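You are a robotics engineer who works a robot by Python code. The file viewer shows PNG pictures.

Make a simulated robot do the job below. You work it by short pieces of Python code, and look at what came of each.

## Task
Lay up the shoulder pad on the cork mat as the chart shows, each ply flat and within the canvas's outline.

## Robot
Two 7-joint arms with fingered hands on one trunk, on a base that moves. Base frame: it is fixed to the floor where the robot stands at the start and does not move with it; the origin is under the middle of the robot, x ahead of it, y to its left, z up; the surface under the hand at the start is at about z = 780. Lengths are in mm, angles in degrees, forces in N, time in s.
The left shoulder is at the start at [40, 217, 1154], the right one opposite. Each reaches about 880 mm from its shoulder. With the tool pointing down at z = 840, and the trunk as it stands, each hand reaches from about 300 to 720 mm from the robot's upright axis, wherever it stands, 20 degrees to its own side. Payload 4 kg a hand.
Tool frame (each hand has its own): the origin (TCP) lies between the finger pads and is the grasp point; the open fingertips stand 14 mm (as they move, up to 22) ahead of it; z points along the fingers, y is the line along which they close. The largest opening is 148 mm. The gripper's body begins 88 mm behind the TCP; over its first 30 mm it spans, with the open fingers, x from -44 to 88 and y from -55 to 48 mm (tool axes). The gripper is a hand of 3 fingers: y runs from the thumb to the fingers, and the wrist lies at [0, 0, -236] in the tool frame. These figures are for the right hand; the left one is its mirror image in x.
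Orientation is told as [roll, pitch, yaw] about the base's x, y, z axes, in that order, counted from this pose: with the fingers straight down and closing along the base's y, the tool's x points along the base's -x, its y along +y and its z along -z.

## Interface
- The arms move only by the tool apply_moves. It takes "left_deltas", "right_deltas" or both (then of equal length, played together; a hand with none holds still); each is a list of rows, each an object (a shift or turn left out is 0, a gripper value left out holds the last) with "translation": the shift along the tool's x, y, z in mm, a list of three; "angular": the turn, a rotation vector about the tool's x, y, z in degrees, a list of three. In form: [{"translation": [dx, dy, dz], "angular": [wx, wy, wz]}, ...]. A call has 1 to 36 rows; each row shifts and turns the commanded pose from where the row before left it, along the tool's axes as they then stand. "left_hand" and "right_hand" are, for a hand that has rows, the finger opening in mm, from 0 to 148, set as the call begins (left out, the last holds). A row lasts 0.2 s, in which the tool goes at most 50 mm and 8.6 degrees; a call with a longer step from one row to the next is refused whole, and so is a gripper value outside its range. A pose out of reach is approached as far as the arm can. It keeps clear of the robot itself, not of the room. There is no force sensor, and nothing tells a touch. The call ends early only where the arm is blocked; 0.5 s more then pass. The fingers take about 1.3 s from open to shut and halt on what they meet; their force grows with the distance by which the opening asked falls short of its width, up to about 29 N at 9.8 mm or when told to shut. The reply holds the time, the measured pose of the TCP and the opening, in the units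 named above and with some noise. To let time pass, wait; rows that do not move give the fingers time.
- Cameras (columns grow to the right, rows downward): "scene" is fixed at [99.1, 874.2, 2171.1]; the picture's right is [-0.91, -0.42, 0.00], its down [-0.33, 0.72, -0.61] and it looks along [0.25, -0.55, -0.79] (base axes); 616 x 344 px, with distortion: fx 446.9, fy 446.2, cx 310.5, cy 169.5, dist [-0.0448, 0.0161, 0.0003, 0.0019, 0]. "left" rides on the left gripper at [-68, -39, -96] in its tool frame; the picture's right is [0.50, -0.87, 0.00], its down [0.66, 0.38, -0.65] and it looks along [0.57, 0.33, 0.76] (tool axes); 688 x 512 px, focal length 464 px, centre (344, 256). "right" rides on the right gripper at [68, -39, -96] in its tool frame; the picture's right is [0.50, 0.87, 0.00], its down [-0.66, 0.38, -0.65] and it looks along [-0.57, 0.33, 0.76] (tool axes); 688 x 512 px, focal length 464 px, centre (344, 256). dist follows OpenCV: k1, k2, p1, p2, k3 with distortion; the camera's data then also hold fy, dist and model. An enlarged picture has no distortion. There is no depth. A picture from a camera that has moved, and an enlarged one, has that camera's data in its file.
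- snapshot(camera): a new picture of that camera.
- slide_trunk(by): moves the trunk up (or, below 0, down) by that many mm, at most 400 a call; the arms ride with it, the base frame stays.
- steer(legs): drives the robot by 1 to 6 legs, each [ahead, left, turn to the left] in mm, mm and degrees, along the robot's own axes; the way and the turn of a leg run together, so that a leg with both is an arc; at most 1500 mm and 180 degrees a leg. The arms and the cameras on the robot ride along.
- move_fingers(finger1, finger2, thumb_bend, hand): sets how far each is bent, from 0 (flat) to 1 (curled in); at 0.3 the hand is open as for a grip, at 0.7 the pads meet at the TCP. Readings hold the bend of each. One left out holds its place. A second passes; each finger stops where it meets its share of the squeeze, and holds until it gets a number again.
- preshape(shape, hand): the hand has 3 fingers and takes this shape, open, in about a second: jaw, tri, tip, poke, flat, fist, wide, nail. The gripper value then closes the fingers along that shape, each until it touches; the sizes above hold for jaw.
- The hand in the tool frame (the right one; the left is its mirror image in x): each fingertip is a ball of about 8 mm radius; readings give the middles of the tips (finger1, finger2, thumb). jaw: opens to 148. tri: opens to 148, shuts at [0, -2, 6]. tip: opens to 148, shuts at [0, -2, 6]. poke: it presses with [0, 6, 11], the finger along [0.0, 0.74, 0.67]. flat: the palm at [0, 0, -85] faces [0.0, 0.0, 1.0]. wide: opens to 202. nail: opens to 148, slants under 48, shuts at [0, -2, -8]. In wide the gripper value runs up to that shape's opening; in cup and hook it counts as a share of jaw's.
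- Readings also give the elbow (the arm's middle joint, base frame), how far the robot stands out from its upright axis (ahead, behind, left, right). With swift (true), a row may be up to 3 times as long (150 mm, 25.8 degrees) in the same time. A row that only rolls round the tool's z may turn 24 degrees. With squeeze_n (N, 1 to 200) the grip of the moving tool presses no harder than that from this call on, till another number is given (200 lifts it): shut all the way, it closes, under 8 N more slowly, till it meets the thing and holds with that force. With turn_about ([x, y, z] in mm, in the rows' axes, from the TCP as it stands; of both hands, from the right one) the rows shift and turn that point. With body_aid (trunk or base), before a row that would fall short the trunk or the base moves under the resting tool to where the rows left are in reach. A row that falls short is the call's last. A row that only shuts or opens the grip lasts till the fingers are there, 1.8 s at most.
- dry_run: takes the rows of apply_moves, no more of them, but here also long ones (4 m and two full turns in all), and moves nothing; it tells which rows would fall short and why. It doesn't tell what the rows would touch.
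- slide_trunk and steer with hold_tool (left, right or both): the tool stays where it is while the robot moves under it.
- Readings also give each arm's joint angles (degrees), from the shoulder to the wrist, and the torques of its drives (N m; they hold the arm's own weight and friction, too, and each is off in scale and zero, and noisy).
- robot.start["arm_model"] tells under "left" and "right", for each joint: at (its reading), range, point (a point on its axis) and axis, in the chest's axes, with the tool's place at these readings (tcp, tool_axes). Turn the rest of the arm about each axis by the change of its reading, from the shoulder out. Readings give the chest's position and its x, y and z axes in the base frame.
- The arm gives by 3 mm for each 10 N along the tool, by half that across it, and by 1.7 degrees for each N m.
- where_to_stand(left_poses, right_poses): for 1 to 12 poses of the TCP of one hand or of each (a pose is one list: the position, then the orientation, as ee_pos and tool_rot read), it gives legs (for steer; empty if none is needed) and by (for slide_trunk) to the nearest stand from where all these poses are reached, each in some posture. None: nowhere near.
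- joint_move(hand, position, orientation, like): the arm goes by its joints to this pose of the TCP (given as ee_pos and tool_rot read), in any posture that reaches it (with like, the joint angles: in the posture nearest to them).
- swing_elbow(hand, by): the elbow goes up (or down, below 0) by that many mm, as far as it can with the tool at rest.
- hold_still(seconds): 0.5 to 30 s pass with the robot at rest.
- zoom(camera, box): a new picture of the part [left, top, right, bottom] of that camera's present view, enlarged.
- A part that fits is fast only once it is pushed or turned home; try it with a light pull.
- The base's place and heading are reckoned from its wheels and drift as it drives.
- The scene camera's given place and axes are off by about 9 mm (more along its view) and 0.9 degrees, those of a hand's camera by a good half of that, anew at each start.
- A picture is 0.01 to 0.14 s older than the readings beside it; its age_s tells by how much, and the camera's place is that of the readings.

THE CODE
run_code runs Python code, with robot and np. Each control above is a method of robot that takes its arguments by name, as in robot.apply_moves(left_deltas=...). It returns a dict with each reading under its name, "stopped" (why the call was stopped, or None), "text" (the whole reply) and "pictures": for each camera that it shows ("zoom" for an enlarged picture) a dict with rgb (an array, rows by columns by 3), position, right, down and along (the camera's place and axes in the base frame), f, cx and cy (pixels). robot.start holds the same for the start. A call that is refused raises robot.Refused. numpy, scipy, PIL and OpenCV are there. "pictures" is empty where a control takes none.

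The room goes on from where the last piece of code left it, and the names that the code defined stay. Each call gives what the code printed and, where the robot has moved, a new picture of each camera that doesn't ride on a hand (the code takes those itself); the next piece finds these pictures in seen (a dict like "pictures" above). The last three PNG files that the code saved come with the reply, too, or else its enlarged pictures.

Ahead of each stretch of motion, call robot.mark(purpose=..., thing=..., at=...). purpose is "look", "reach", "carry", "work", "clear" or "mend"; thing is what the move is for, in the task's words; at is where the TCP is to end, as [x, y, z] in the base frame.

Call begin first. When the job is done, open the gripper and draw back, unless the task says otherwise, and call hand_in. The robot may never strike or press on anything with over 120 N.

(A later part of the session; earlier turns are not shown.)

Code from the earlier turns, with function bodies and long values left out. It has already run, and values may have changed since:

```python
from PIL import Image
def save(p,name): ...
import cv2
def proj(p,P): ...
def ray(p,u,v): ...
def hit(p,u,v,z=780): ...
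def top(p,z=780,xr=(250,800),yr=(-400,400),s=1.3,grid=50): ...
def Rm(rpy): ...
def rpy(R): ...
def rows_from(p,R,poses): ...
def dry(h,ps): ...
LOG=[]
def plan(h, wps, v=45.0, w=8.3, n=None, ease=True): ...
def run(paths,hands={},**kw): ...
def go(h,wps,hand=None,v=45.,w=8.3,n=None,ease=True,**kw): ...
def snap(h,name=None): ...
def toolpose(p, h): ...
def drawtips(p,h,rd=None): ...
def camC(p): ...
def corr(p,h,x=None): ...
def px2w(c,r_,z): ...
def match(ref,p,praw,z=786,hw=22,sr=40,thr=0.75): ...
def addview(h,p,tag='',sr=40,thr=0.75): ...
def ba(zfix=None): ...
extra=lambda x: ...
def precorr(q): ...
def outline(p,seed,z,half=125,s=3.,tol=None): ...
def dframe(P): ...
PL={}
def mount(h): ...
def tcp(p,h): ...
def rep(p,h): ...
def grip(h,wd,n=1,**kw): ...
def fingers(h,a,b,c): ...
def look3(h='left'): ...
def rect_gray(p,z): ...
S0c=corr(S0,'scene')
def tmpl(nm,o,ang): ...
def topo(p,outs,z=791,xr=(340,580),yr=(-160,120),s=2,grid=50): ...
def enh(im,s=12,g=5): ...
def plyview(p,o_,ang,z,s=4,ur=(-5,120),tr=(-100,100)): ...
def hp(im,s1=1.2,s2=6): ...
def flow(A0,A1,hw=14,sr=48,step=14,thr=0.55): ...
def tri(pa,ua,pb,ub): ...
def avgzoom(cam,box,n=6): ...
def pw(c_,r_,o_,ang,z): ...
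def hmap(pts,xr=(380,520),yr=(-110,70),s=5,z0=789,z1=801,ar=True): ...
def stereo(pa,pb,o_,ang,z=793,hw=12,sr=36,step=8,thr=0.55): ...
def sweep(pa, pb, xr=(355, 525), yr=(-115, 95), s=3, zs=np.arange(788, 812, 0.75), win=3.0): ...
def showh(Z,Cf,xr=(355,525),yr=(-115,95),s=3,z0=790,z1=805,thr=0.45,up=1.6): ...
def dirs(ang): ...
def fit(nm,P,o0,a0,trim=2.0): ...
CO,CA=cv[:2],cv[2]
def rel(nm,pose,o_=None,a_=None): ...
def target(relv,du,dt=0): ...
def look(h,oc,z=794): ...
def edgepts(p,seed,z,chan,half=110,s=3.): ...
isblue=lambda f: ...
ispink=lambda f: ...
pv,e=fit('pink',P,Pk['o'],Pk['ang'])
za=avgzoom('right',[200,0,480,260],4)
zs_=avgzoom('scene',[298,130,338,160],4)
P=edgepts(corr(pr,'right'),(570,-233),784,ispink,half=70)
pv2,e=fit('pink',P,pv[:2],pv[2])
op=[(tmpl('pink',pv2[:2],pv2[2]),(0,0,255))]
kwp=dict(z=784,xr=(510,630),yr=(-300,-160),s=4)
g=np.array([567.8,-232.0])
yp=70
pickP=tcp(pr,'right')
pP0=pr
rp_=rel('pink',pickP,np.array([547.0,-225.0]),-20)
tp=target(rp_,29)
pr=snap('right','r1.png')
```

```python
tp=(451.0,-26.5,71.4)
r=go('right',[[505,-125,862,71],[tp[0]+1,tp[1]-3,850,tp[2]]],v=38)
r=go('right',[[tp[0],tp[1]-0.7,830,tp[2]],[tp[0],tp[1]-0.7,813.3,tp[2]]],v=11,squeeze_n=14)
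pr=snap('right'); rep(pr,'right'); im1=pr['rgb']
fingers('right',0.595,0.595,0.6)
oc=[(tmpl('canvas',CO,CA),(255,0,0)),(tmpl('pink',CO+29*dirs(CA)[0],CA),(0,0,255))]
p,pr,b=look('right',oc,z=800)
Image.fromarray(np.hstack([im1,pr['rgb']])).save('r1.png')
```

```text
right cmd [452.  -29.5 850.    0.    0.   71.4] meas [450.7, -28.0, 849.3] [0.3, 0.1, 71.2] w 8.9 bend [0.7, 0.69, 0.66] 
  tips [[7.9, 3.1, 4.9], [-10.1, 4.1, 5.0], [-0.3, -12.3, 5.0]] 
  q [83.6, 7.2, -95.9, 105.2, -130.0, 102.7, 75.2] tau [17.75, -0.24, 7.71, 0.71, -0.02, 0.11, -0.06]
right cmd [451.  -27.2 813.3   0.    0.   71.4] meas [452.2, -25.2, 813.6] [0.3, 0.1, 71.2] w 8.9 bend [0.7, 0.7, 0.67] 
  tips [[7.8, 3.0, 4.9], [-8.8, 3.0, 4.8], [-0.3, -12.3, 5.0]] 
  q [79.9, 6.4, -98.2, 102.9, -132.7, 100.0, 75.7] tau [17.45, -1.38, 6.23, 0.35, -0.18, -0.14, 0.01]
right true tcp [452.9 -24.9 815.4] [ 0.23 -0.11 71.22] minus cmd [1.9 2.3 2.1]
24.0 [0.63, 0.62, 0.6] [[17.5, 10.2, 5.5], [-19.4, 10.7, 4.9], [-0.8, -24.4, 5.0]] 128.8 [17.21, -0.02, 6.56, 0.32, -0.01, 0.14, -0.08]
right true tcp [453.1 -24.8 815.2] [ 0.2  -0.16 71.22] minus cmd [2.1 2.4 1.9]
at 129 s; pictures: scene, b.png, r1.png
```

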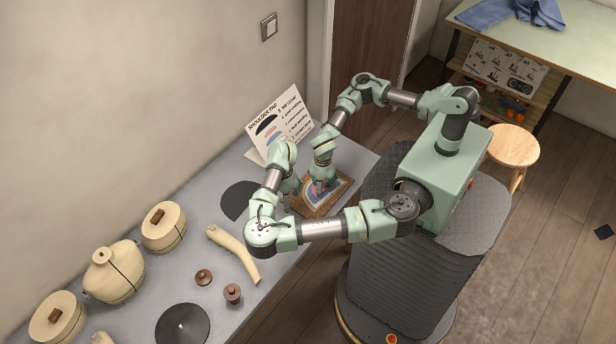

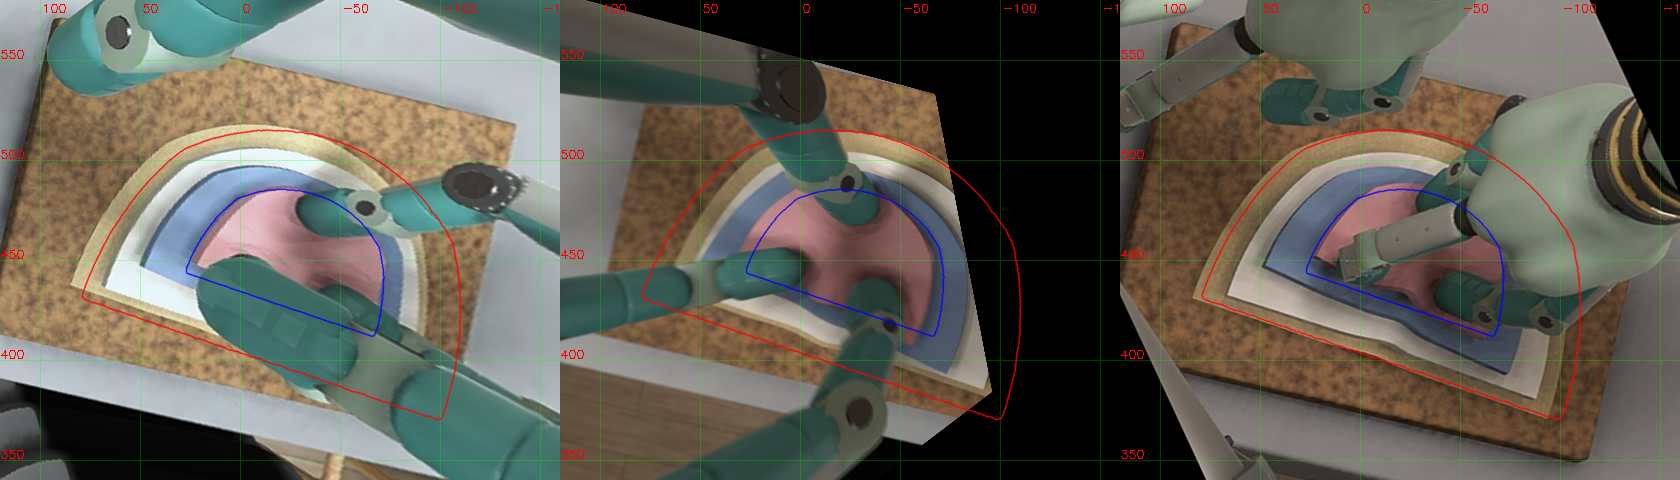

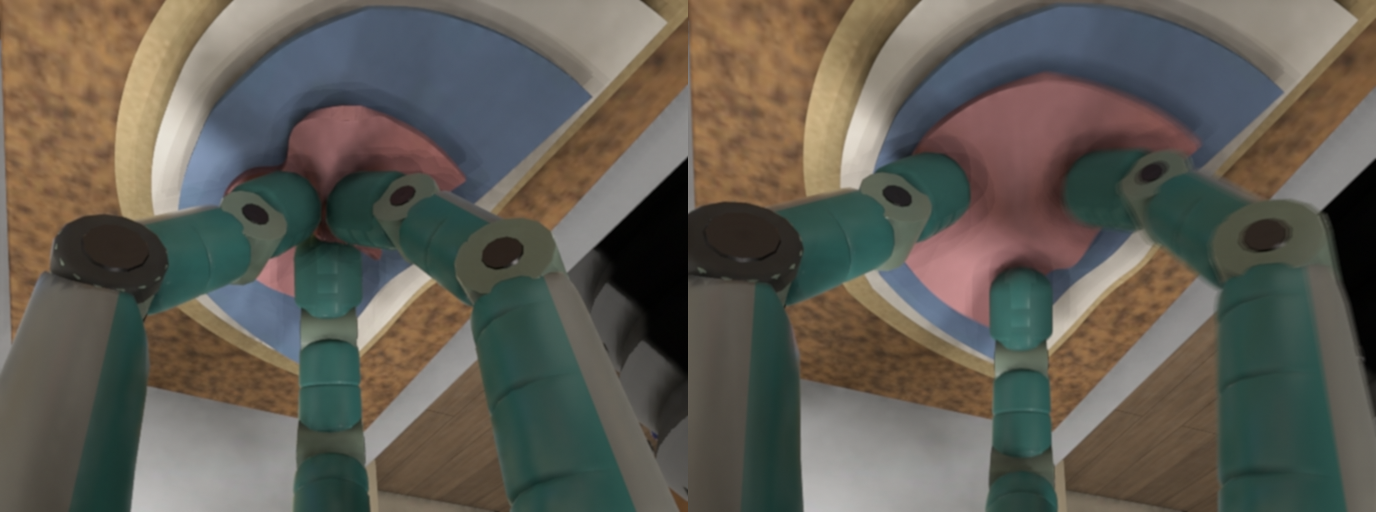

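```python
robot.mark(purpose='work',thing='small wadding',at=[tp[0],tp[1],815])
fingers('right',0.57,0.57,0.59)
p,pr,b=look('right',oc,z=800)
```

```text
33.3 [0.58, 0.58, 0.6] [[25.8, 14.8, 5.2], [-26.6, 14.0, 5.4], [0.7, -26.1, 4.8]] 129.9 [17.02, -0.52, 6.23, 1.29, 0.0, 0.09, -0.09]
right true tcp [453.1 -24.7 815.3] [ 0.21 -0.16 71.23] minus cmd [2.1 2.5 2. ]
at 130 s; pictures: scene, r1.png, b.png
```

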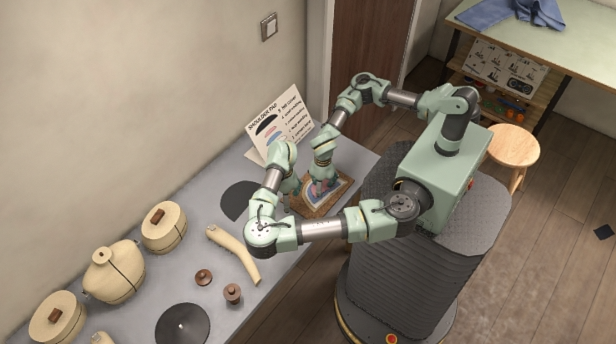

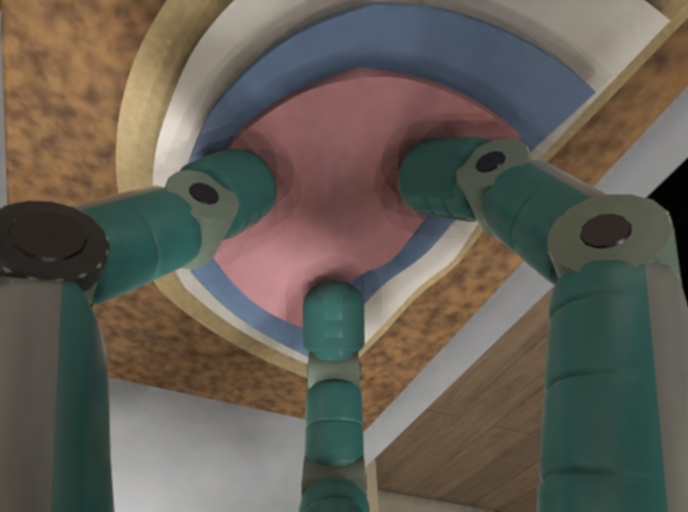

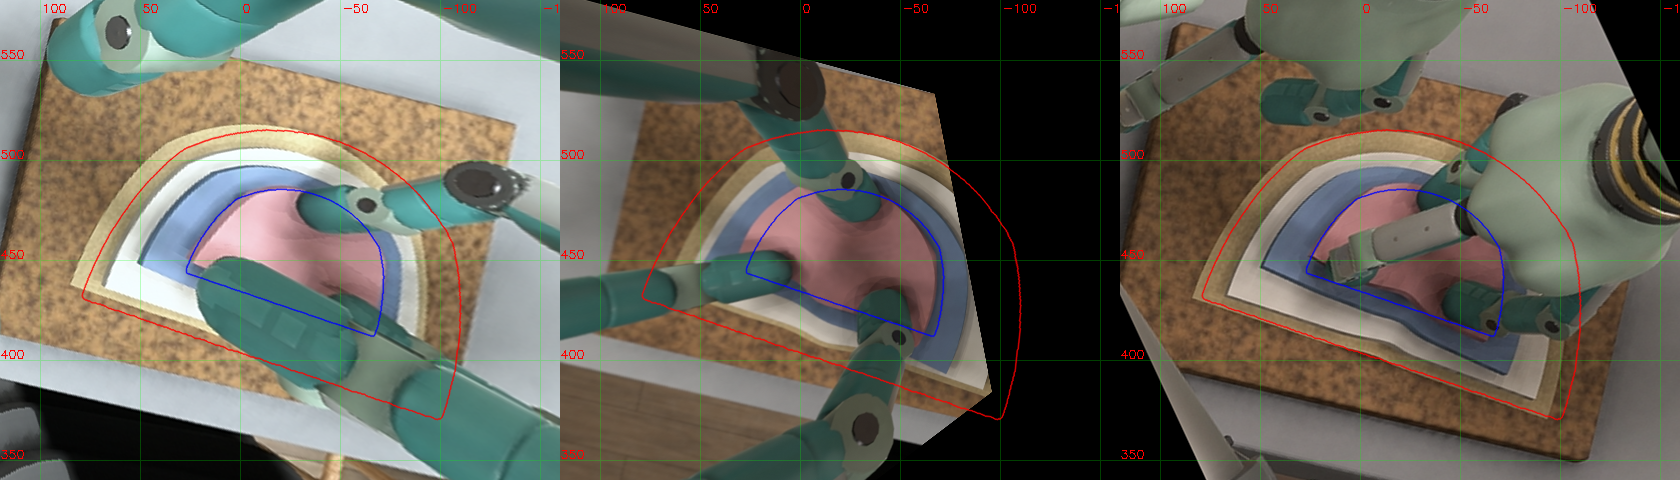

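```python
robot.mark(purpose='clear',thing='small wadding',at=[470,-150,865])
r=go('right',[[tp[0],tp[1]-0.7,836,tp[2]],[460,-90,858,73],[470,-150,865,75]],v=30,squeeze_n=200)
p,pr,b=look('right',oc,z=800)
zs_=avgzoom('scene',[298,168,352,212],6); Image.fromarray(cv2.resize(zs_['rgb'],None,fx=2,fy=2,interpolation=cv2.INTER_CUBIC)).save('a.png')
```

```text
right cmd [ 470. -150.  865.    0.    0.   75.] meas [470.7, -150.4, 865.4] [0.0, -0.2, 75.1] w 37.8 bend [0.56, 0.56, 0.59] 
  tips [[30.0, 16.4, 6.0], [-28.8, 16.4, 5.2], [-0.2, -28.6, 6.2]] 
  q [87.5, 25.0, -97.4, 111.2, -126.2, 99.6, 60.8] tau [18.98, -0.51, 6.99, 0.03, 0.01, 0.08, -0.07]
right true tcp [ 470.6 -150.9  865.3] [-0.1  -0.22 75.14] minus cmd [ 0.6 -0.9  0.3]
at 132 s; pictures: scene, r1.png, b.png, a.png
```

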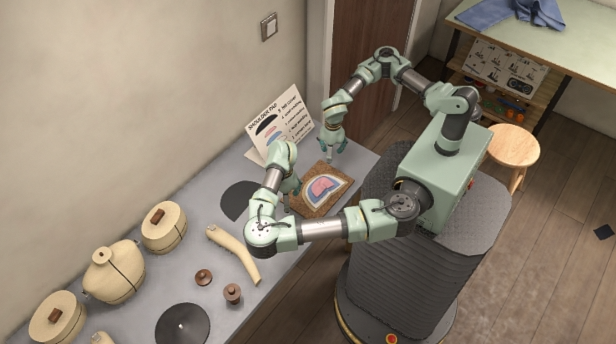

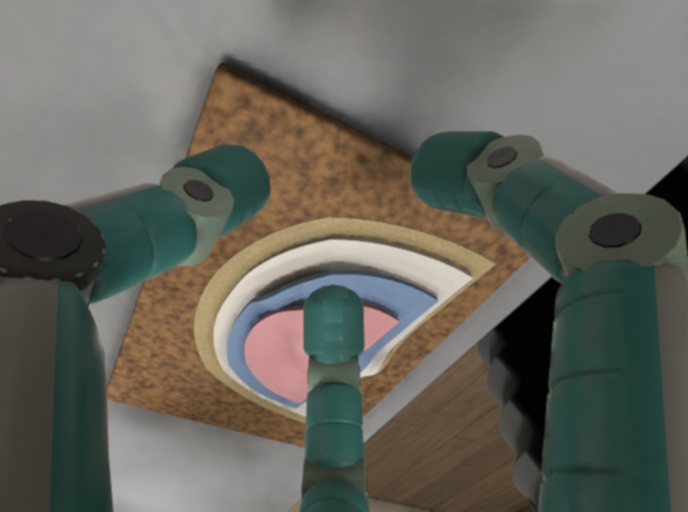

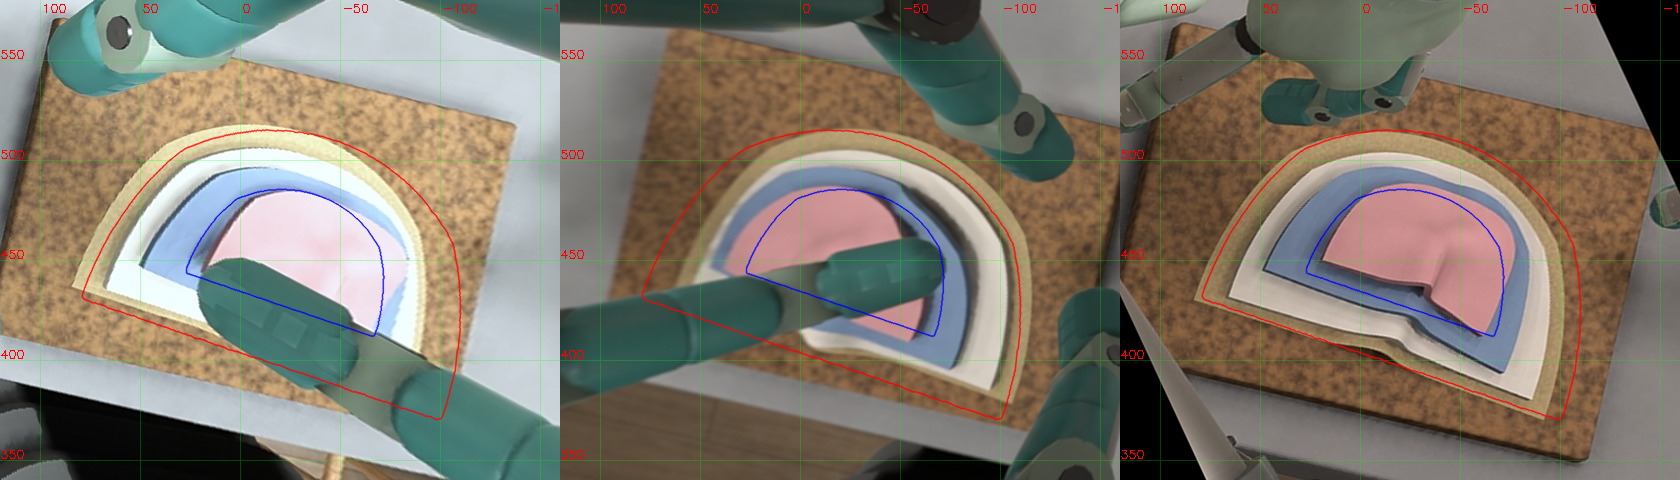

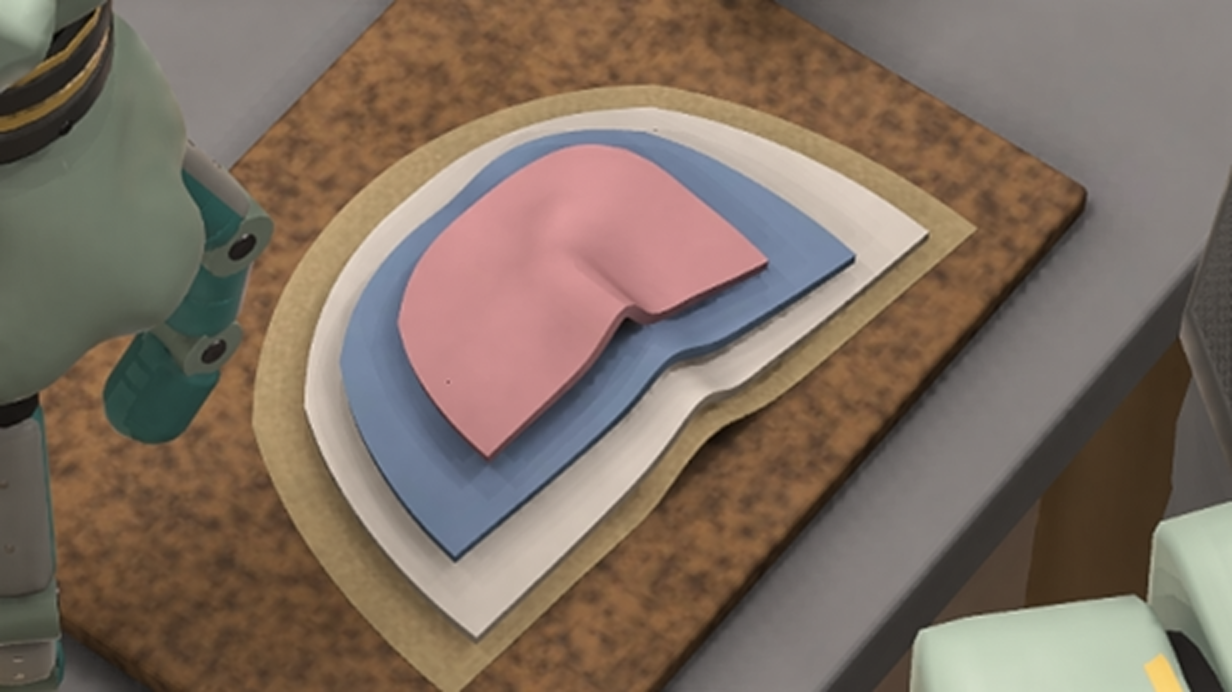

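```python
z_a=zs_
r=robot.hold_still(seconds=10); LOG.append(r)
z_b=avgzoom('scene',[298,168,352,212],6)
d=np.abs(z_a['rgb'].astype(int)-z_b['rgb']).mean(2); print(d.mean(),np.percentile(d,99.5))
Image.fromarray(np.clip(d*10,0,255).astype(np.uint8)).save('a.png')
za=avgzoom('right',[190,200,510,440],4); Image.fromarray(cv2.resize(za['rgb'][::-1,::-1],None,fx=1.5,fy=1.5,interpolation=cv2.INTER_CUBIC)).save('b.png')
zb=avgzoom('left',[240,215,480,400],4); Image.fromarray(cv2.resize(zb['rgb'][::-1,::-1],None,fx=1.5,fy=1.5,interpolation=cv2.INTER_CUBIC)).save('c.png')
```

```text
0.8159563220979406 14.333333333333334
at 142 s; pictures: scene, a.png, b.png, c.png
```

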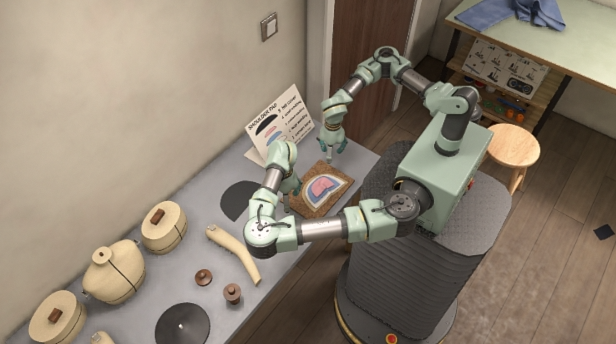

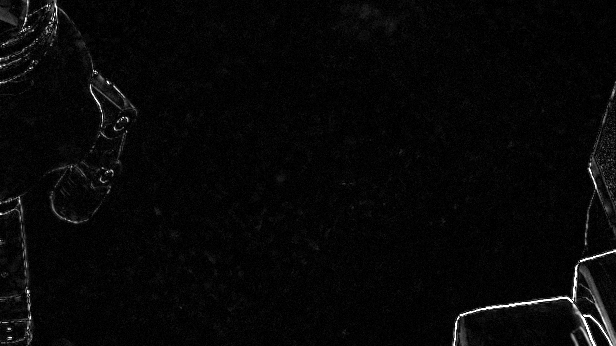

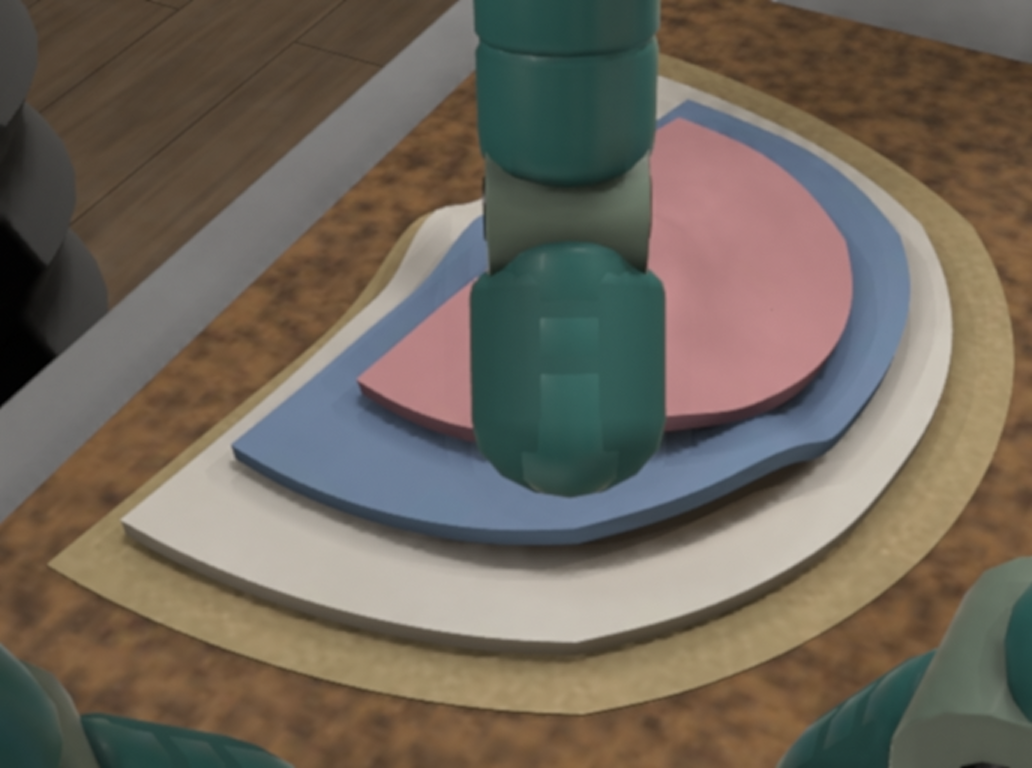

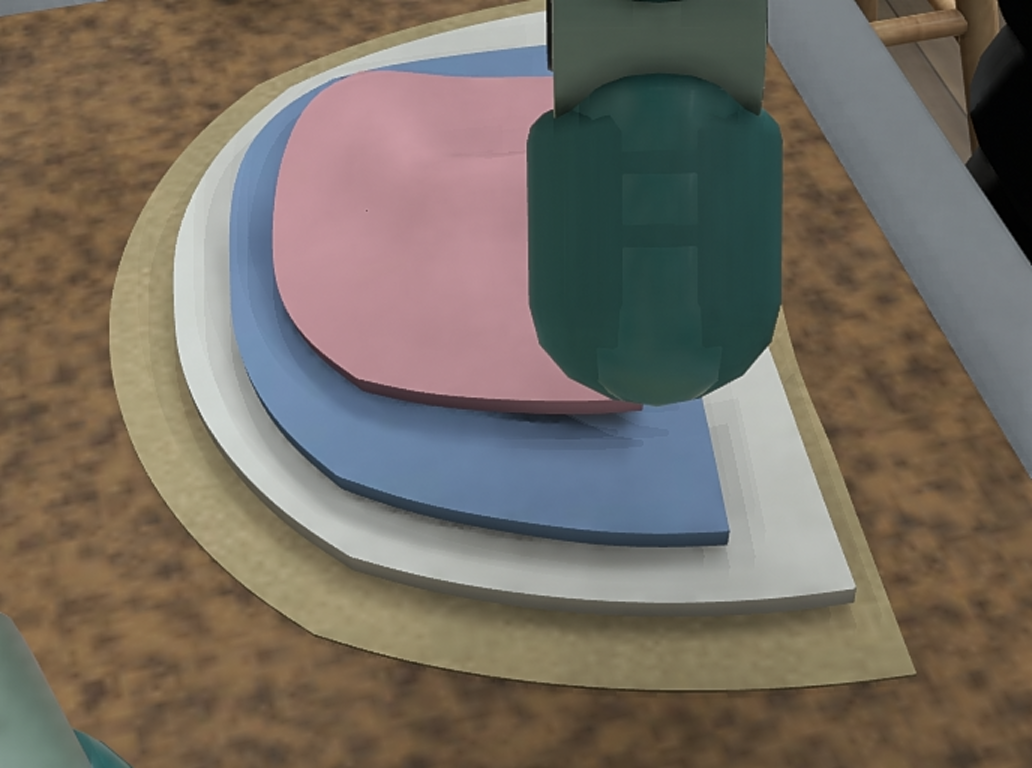

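```python
unrot=lambda u,v:(687-u/1.5,511-v/1.5)
for nm,s_,c_,q in (('pink L corner',(490,456),za,(680,119)),('pink R corner',(768,263),za,(360,383)),('pink backL',(400,322),za,(845,240)),('pink backL',(400,322),zb,(358,380)),('pink backR peak',(585,146),zb,(355,72)),('blue L',(456,557),zb,(728,532)),('blue R',(855,258),za,(234,447)),('white peak',(708,396),za,(440,210)),('white R',(928,234),za,(123,521)),('canvas R',(976,229),za,(50,564))):
    P,e=tri(z_a,(s_[0]/2,s_[1]/2),c_,unrot(*q)); print(nm,np.round(P,1),round(e,1))
for zz in (810,815,820,825): print(zz,np.round(hit(z_a,314,152,zz),1),np.round(hit(z_a,283,118,zz),1))
```

```text
pink L corner [447.5  24.2 808.6] 0.8
pink R corner [411.  -58.  803.4] 0.4
pink backL [483.1  -3.2 806.3] 0.4
pink backL [483.   -3.5 804.9] 1.0
pink backR peak [458.6 -57.1 821.9] 3.3
blue L [445.3  47.2 798.4] 0.3
blue R [393.8 -72.1 797.8] 0.2
white peak [409.6 -13.7 806.7] 3.4
white R [381.2 -88.8 794. ] 0.1
canvas R [371.9 -97.6 790.6] 0.1
810 [434.9 -28.5 810. ] [456.3 -40.5 810. ]
815 [433.6 -25.2 815. ] [454.9 -37.1 815. ]
820 [432.4 -21.9 820. ] [453.6 -33.8 820. ]
825 [431.1 -18.6 825. ] [452.3 -30.4 825. ]
at 142 s; pictures: none, as the robot has not moved
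```

```python
robot.mark(purpose='mend',thing='small wadding',at=[452,-30,815])
c3=np.array([451.0,-31.5])
r=go('right',[[458,-70,860,112],[c3[0],c3[1],840,130]],hand=22,v=30)
pr=snap('right'); rep(pr,'right'); im1=pr['rgb']
r=go('right',[[c3[0],c3[1],811.5,130]],v=8)
p,pr,b=look('right',oc,z=801)
Image.fromarray(np.hstack([im1,pr['rgb']])).save('r1.png')
```

```text
right cmd [451.  -31.5 840.    0.    0.  130. ] meas [453.1, -30.7, 838.5] [0.1, 0.1, 130.1] w 21.4 bend [0.64, 0.64, 0.64] 
  tips [[15.6, 9.1, 6.3], [-16.0, 9.0, 6.5], [0.1, -18.6, 5.7]] 
  q [88.9, 5.9, -104.2, 104.8, -122.3, 91.5, 22.2] tau [18.49, -0.32, 7.97, -0.16, -0.12, 0.05, 0.09]
right true tcp [453.7 -28.6 840.2] [1.100e-01 1.600e-01 1.302e+02] minus cmd [2.7 2.9 0.2]
right cmd [451.  -31.5 811.5   0.    0.  130. ] meas [450.7, -29.0, 812.9] [-0.2, 0.2, 130.1] w 21.9 bend [0.64, 0.64, 0.64] 
  tips [[15.6, 9.1, 6.3], [-16.0, 9.0, 6.5], [0.1, -18.6, 5.7]] 
  q [86.2, 5.7, -105.9, 103.8, -124.7, 89.5, 23.0] tau [15.35, -0.41, 5.1, 0.4, -0.12, 0.18, -0.06]
right true tcp [451.2 -29.7 813.2] [ -0.15   0.2  130.2 ] minus cmd [0.2 1.8 1.7]
at 145 s; pictures: scene, b.png, r1.png
```

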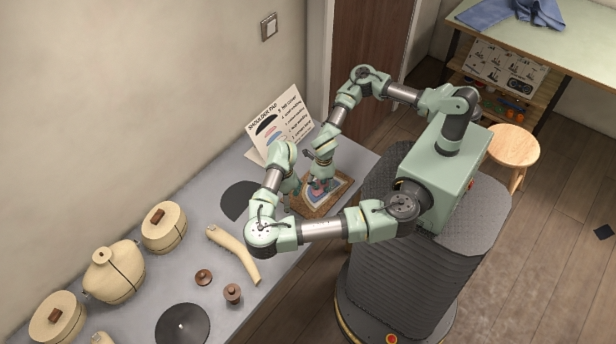

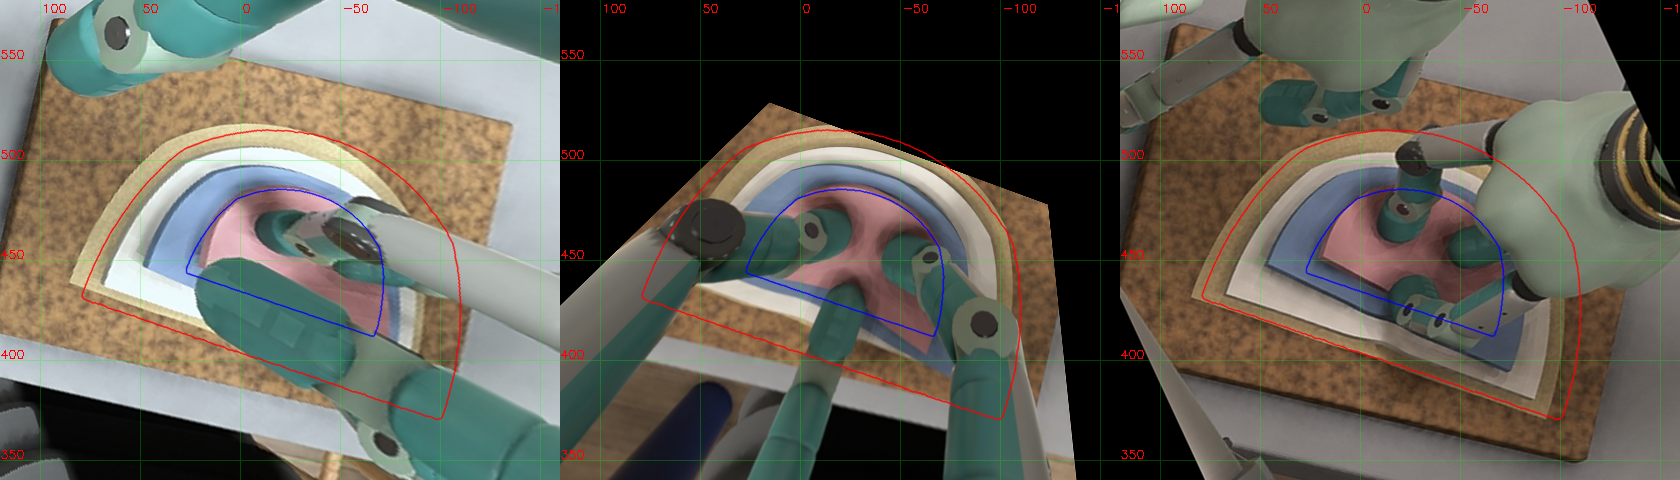

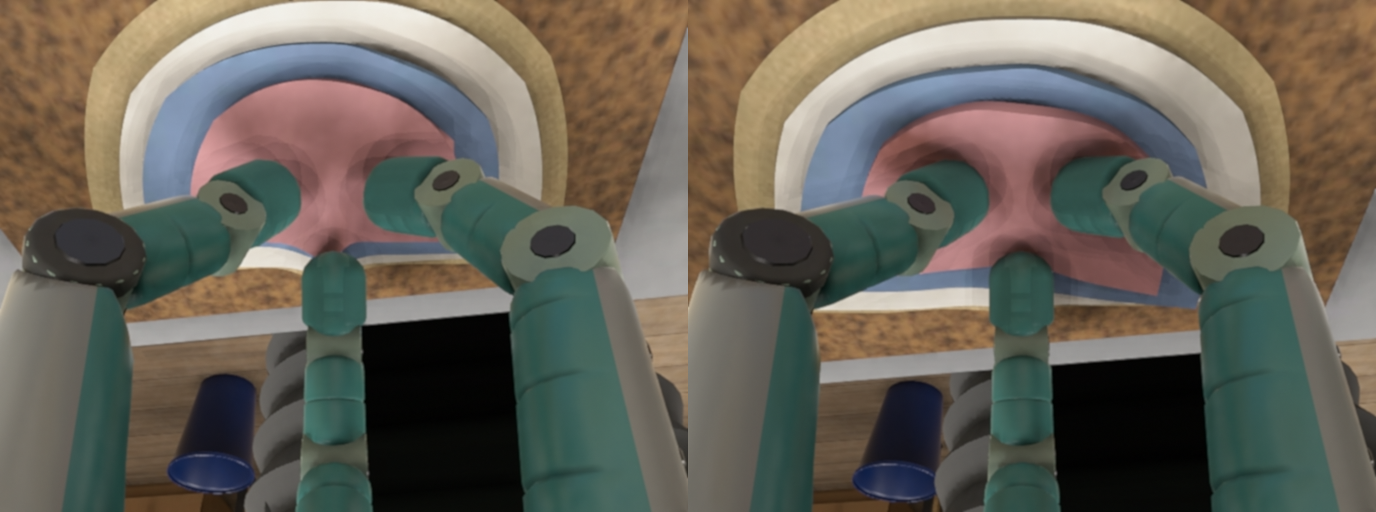

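```python
fingers('right',0.605,0.605,0.605)
pr=snap('right'); rep(pr,'right'); im1=pr['rgb']
robot.mark(purpose='clear',thing='small wadding',at=[460,-60,850])
r=go('right',[[c3[0],c3[1],830,130],[458,-55,850,126]],v=15)
p,pr,b=look('right',oc,z=801)
Image.fromarray(np.hstack([im1,pr['rgb']])).save('r1.png')
zs_=avgzoom('scene',[298,168,352,212],6); Image.fromarray(cv2.resize(zs_['rgb'],None,fx=2,fy=2,interpolation=cv2.INTER_CUBIC)).save('a.png')
```

```text
24.4 [0.63, 0.63, 0.6] [[19.6, 10.7, 3.9], [-18.7, 10.8, 4.0], [-0.4, -23.0, 3.6]] 146.1 [16.59, -0.88, 5.55, 0.14, -0.03, 0.1, 0.01]
right true tcp [451.7 -31.  813. ] [-9.000e-02  1.100e-01  1.301e+02] minus cmd [0.7 0.5 1.5]
right cmd [458. -55. 850.   0.   0. 126.] meas [458.4, -53.6, 848.7] [0.0, 0.1, 125.9] w 30.9 bend [0.6, 0.6, 0.59] 
  tips [[23.4, 12.4, 4.8], [-23.8, 12.6, 6.4], [-0.4, -26.2, 6.3]] 
  q [89.9, 9.6, -103.6, 106.3, -121.7, 92.0, 23.7] tau [18.93, 0.16, 7.95, -0.42, -0.07, 0.22, 0.03]
right true tcp [459.7 -52.8 849.4] [3.0000e-02 1.0000e-01 1.2596e+02] minus cmd [ 1.7  2.2 -0.6]
at 148 s; pictures: scene, b.png, r1.png, a.png
```

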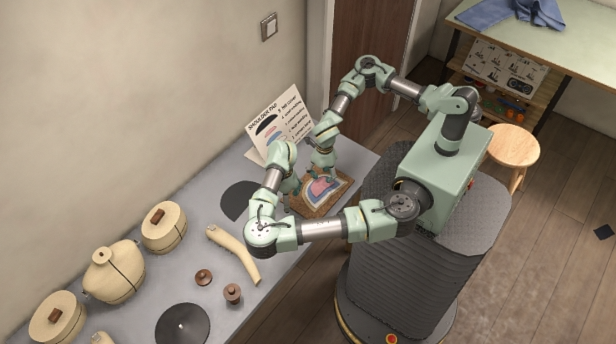

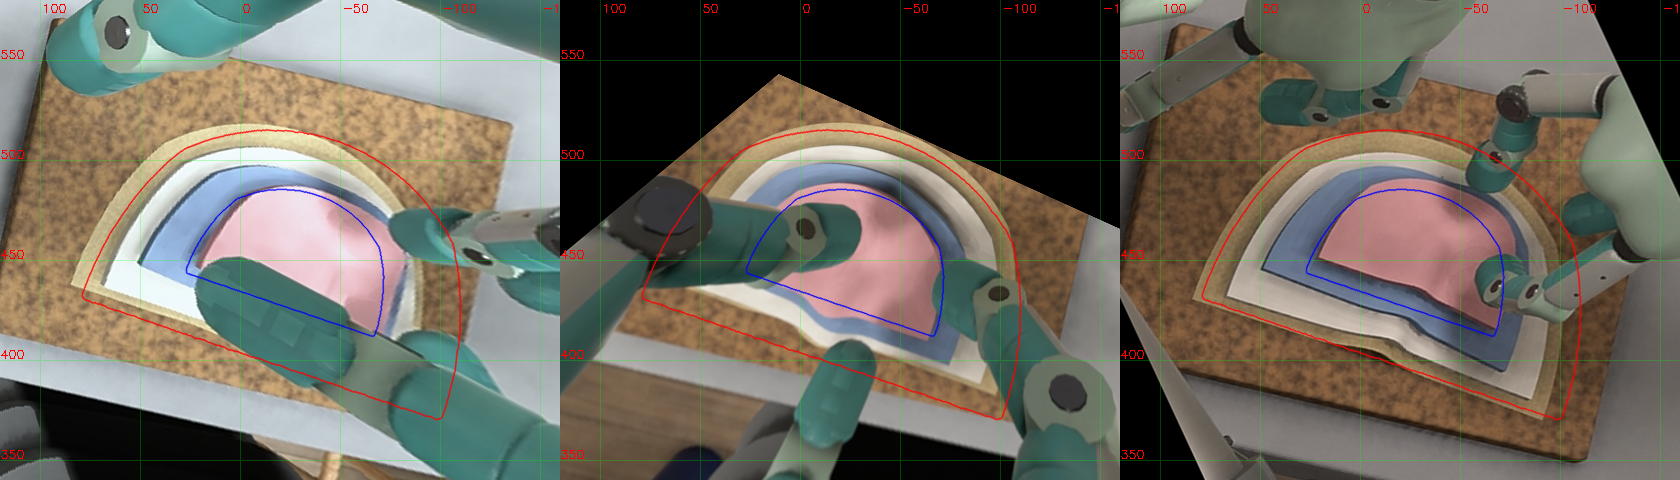

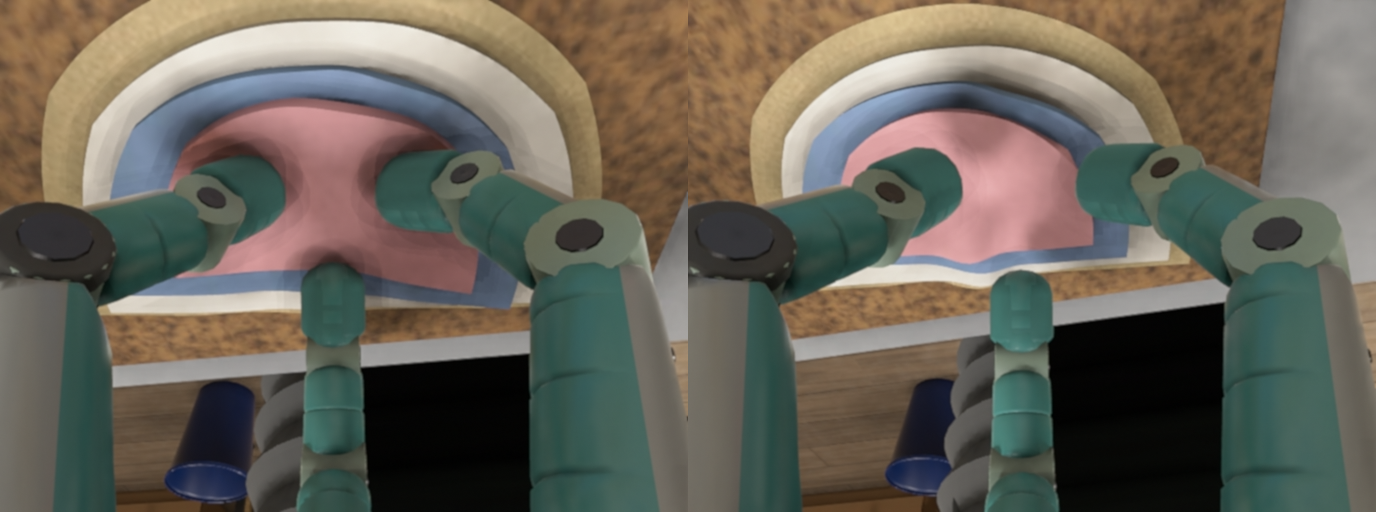

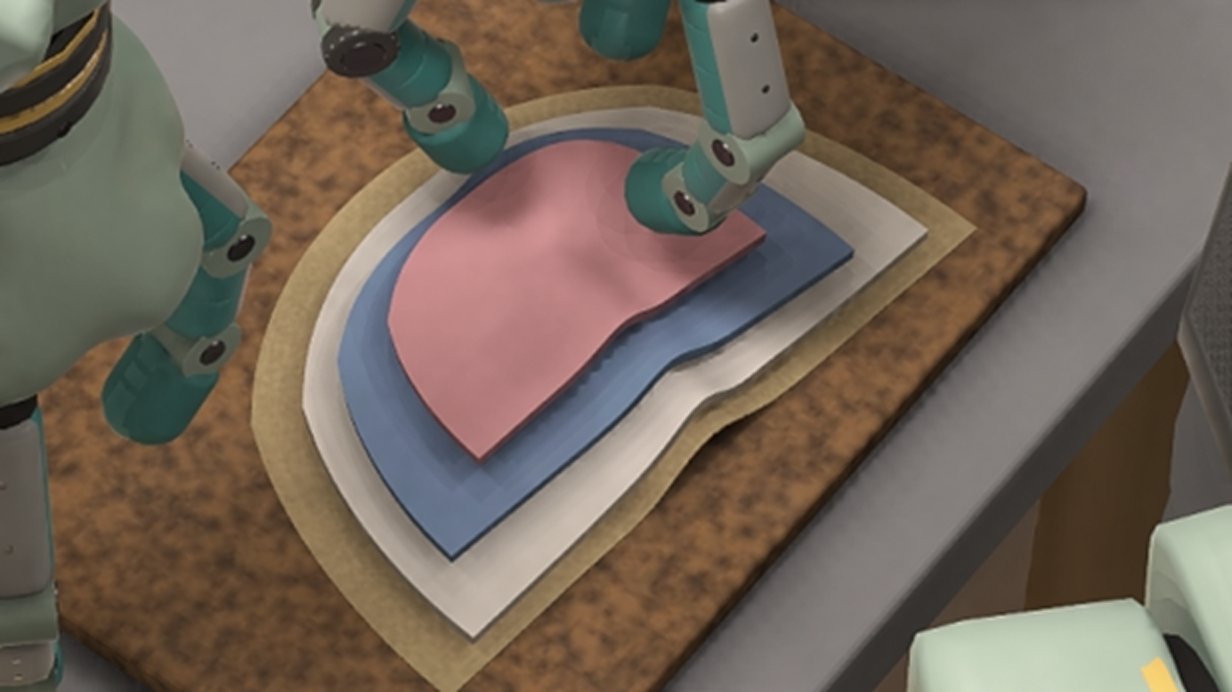

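```python
za=avgzoom('right',[40,0,520,357],4); Image.fromarray(cv2.resize(za['rgb'],None,fx=2,fy=2,interpolation=cv2.INTER_CUBIC)).save('b.png')
zc=avgzoom('scene',[315,184,345,206],6); Image.fromarray(cv2.resize(zc['rgb'],None,fx=2,fy=2,interpolation=cv2.INTER_CUBIC)).save('c.png')
```

```text
at 148 s; pictures: b.png, c.png
```

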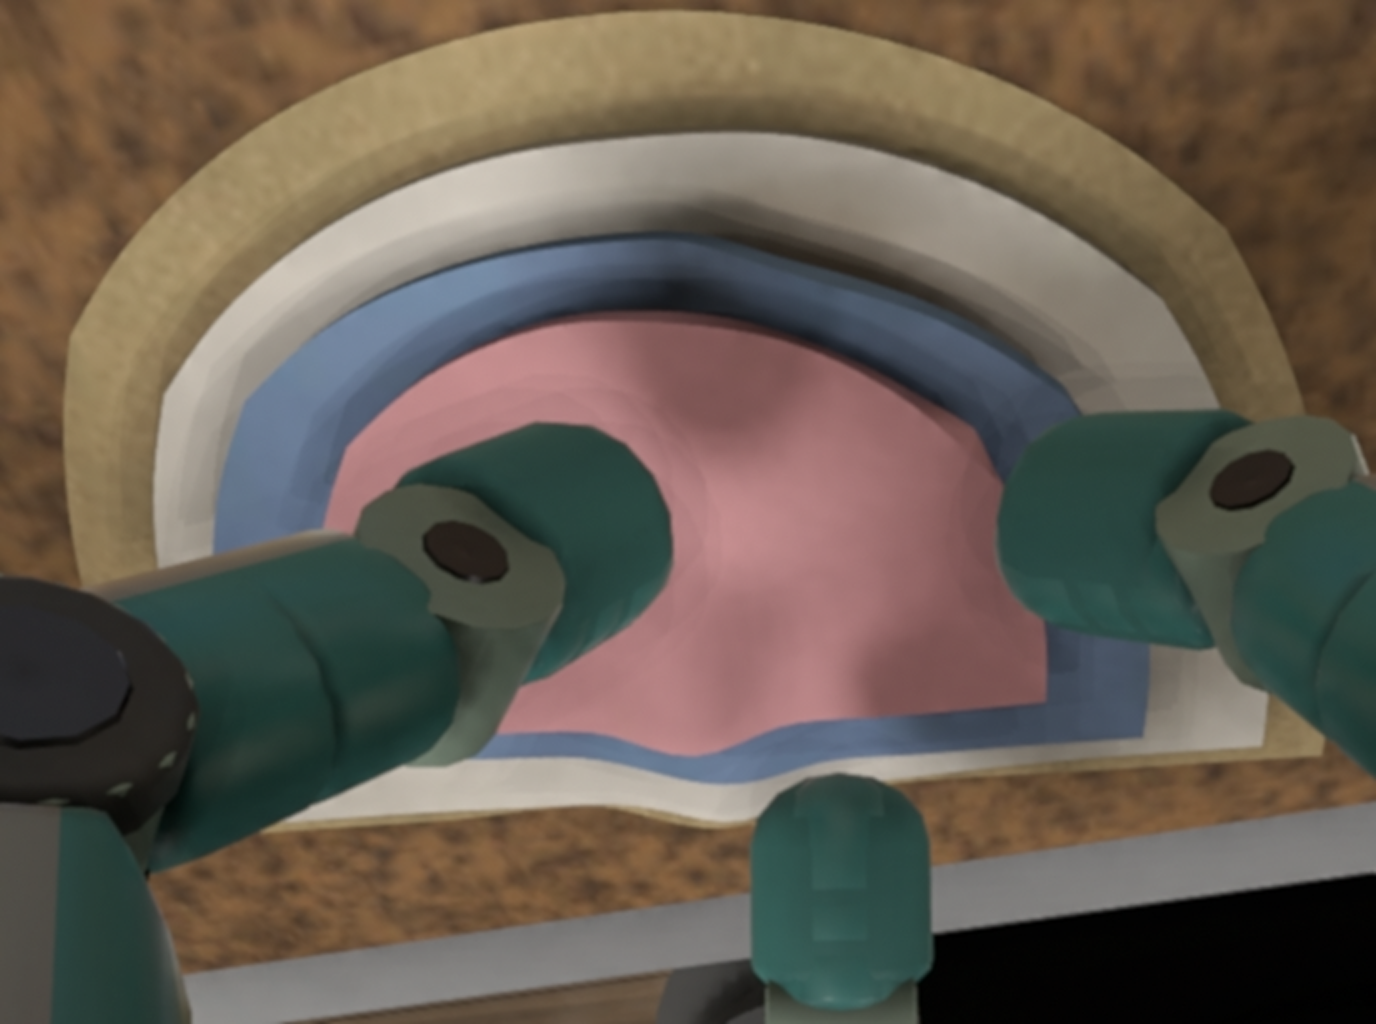

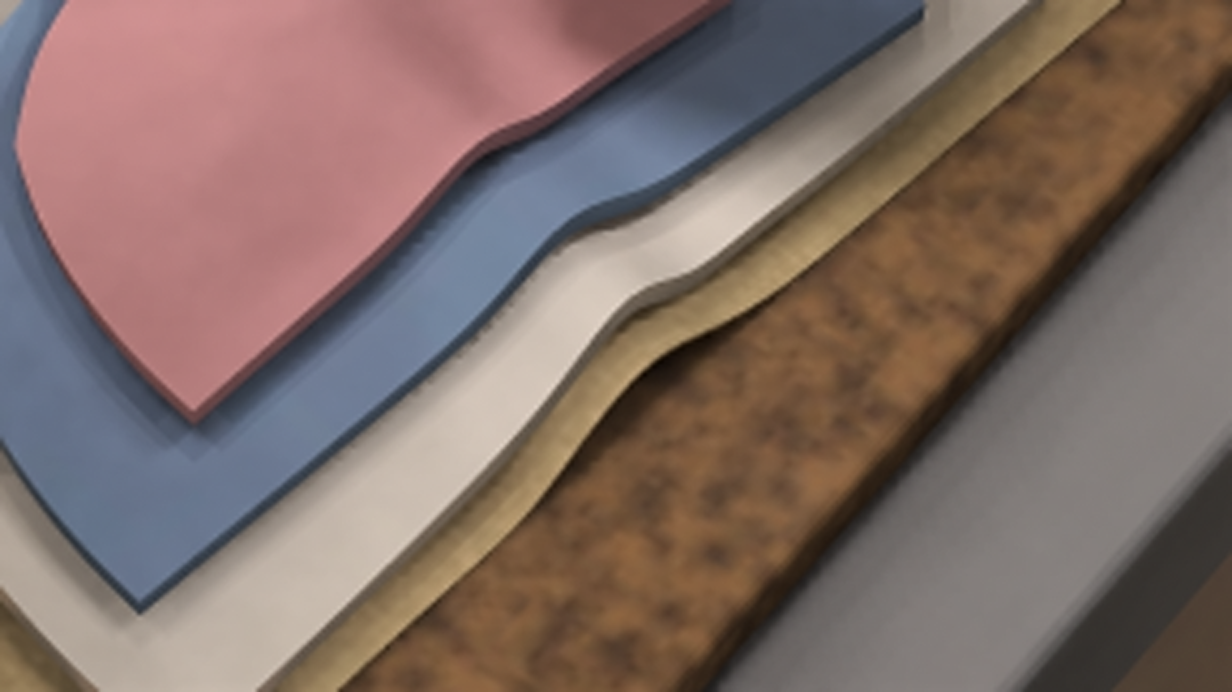

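```python
for nm,s_,q in (('pink peak',(495,132),(692,756)),('blue peak',(585,210),(712,781)),('white peak',(638,293),(715,824)),('canvas peak',(665,352),(705,827))):
    P,e=tri(zc,(s_[0]/2,s_[1]/2),za,(q[0]/2,q[1]/2)); print(nm,np.round(P,1),round(e,1))
for nm,s_,q in (('pink R',(766,235),(1046,701)),('pink backL',(389,322),(347,445)),('blue backL',(338,358),(244,402)),('blue backR',(643,130),(1062,385)),('blue R',(853,252),(1144,736))):
    P,e=tri(zs_,(s_[0]/2,s_[1]/2),za,(q[0]/2,q[1]/2)); print(nm,np.round(P,1),round(e,1))
for zz in (798,803,808): print(np.round(hit(za,850/2,278/2,zz),1),np.round(hit(za,975/2,430/2,zz+5),1))
```

```text
pink peak [431.8 -20.7 816.2] 3.0
blue peak [420.  -18.1 809.4] 5.9
white peak [409.7 -12.2 806. ] 4.9
canvas peak [405.   -8.1 801.2] 6.4
pink R [413.8 -64.2 805.7] 0.5
pink backL [485.8  -2.  806. ] 1.1
blue backL [494.    9.  800.5] 0.9
blue backR [455.  -82.4 801.4] 2.0
blue R [394.7 -73.9 797.8] 0.7
[477.  -63.5 798. ] [455.4 -70.3 803. ]
[478.8 -64.4 803. ] [458.1 -70.9 808. ]
[480.7 -65.3 808. ] [460.7 -71.6 813. ]
at 148 s; pictures: none, as the robot has not moved
```

```python
Fe=PL['felt']; Fe['o']=np.array([666.8,139.0]); g=Fe['o']+50*dirs(Fe['ang'])[0]; yf=Fe['ang']+90; print(g,yf)
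dry('left',[[g[0],g[1],870,0,0,yf],[g[0],g[1],790,0,0,yf]])
robot.mark(purpose='reach',thing='felt cover',at=[g[0],g[1],796])
pathR=plan('right',[[456,-120,895,105],[452,-215,940,70]])
r=run({'left':plan('left',[[640,136,885,86],[g[0],g[1],838,yf]],n=len(pathR)),'right':pathR},{'right':148,'left':37})
p=snap('left','l1.png'); rep(p,'left'); pr=snap('right','r1.png'); pF1=p
isdark=lambda f:(f.max(2)<125)&(np.ptp(f,axis=2)<22)&(f.min(2)>20)
P=edgepts(corr(p,'left'),g,782,isdark,half=125); fv,e=fit('felt',P,Fe['o'],Fe['ang']); print(fv,e)
of=[(tmpl('felt',fv[:2],fv[2]),(255,0,0))]; kwf=dict(z=782,xr=(620,820),yr=(20,250),s=2.5)
Image.fromarray(np.hstack([topo(corr(p,'left'),of,**kwf),topo(S0c,of,**kwf)])).save('b.png')
```

```text
[716.29975031 131.9448799 ] 81.8883574898647
left [np.float64(716.2997503064105), np.float64(131.9448799015885), 790, 0, 0, np.float64(81.8883574898647)] every row is in reach
left fingertips at the last pose, as now bent (base frame): [[701.0, 169.0, 784.0], [692.0, 102.0, 784.0], [755.0, 127.0, 784.0]]
left cmd [716.3 131.9 838.    0.    0.   81.9] meas [716.3, 133.3, 838.9] [0.1, -0.1, 82.1] w 36.9 bend [0.6, 0.6, 0.6] 
  tips [[-22.5, 12.5, 6.8], [22.9, 12.5, 5.8], [0.2, -26.7, 6.8]] 
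  q [83.2, 29.2, -92.4, 60.0, -122.6, 98.5, 3.2] tau [21.1, 1.02, 5.58, 0.26, -0.08, -0.21, 0.04]
right cmd [ 452. -215.  940.    0.    0.   70.] meas [451.3, -217.0, 938.9] [0.3, 0.1, 70.0] w 148.1 bend [0.3, 0.3, 0.3] 
  tips [[71.4, 40.8, 5.6], [-71.1, 41.0, 6.0], [-0.4, -83.2, 5.7]] 
  q [96.8, 36.1, -95.3, 117.8, -118.7, 104.4, 58.3] tau [17.78, -0.7, 7.53, -1.45, -0.04, 0.2, -0.04]
left true tcp [715.8 133.2 838.3] [ 1.400e-01 -3.000e-02  8.205e+01] minus cmd [-0.5  1.3  0.3]
[666.40967716 139.86346514  -7.91848503] [ 0.21647186  0.56846191 10.47731568]
at 150 s; pictures: scene, l1.png, r1.png, b.png
```

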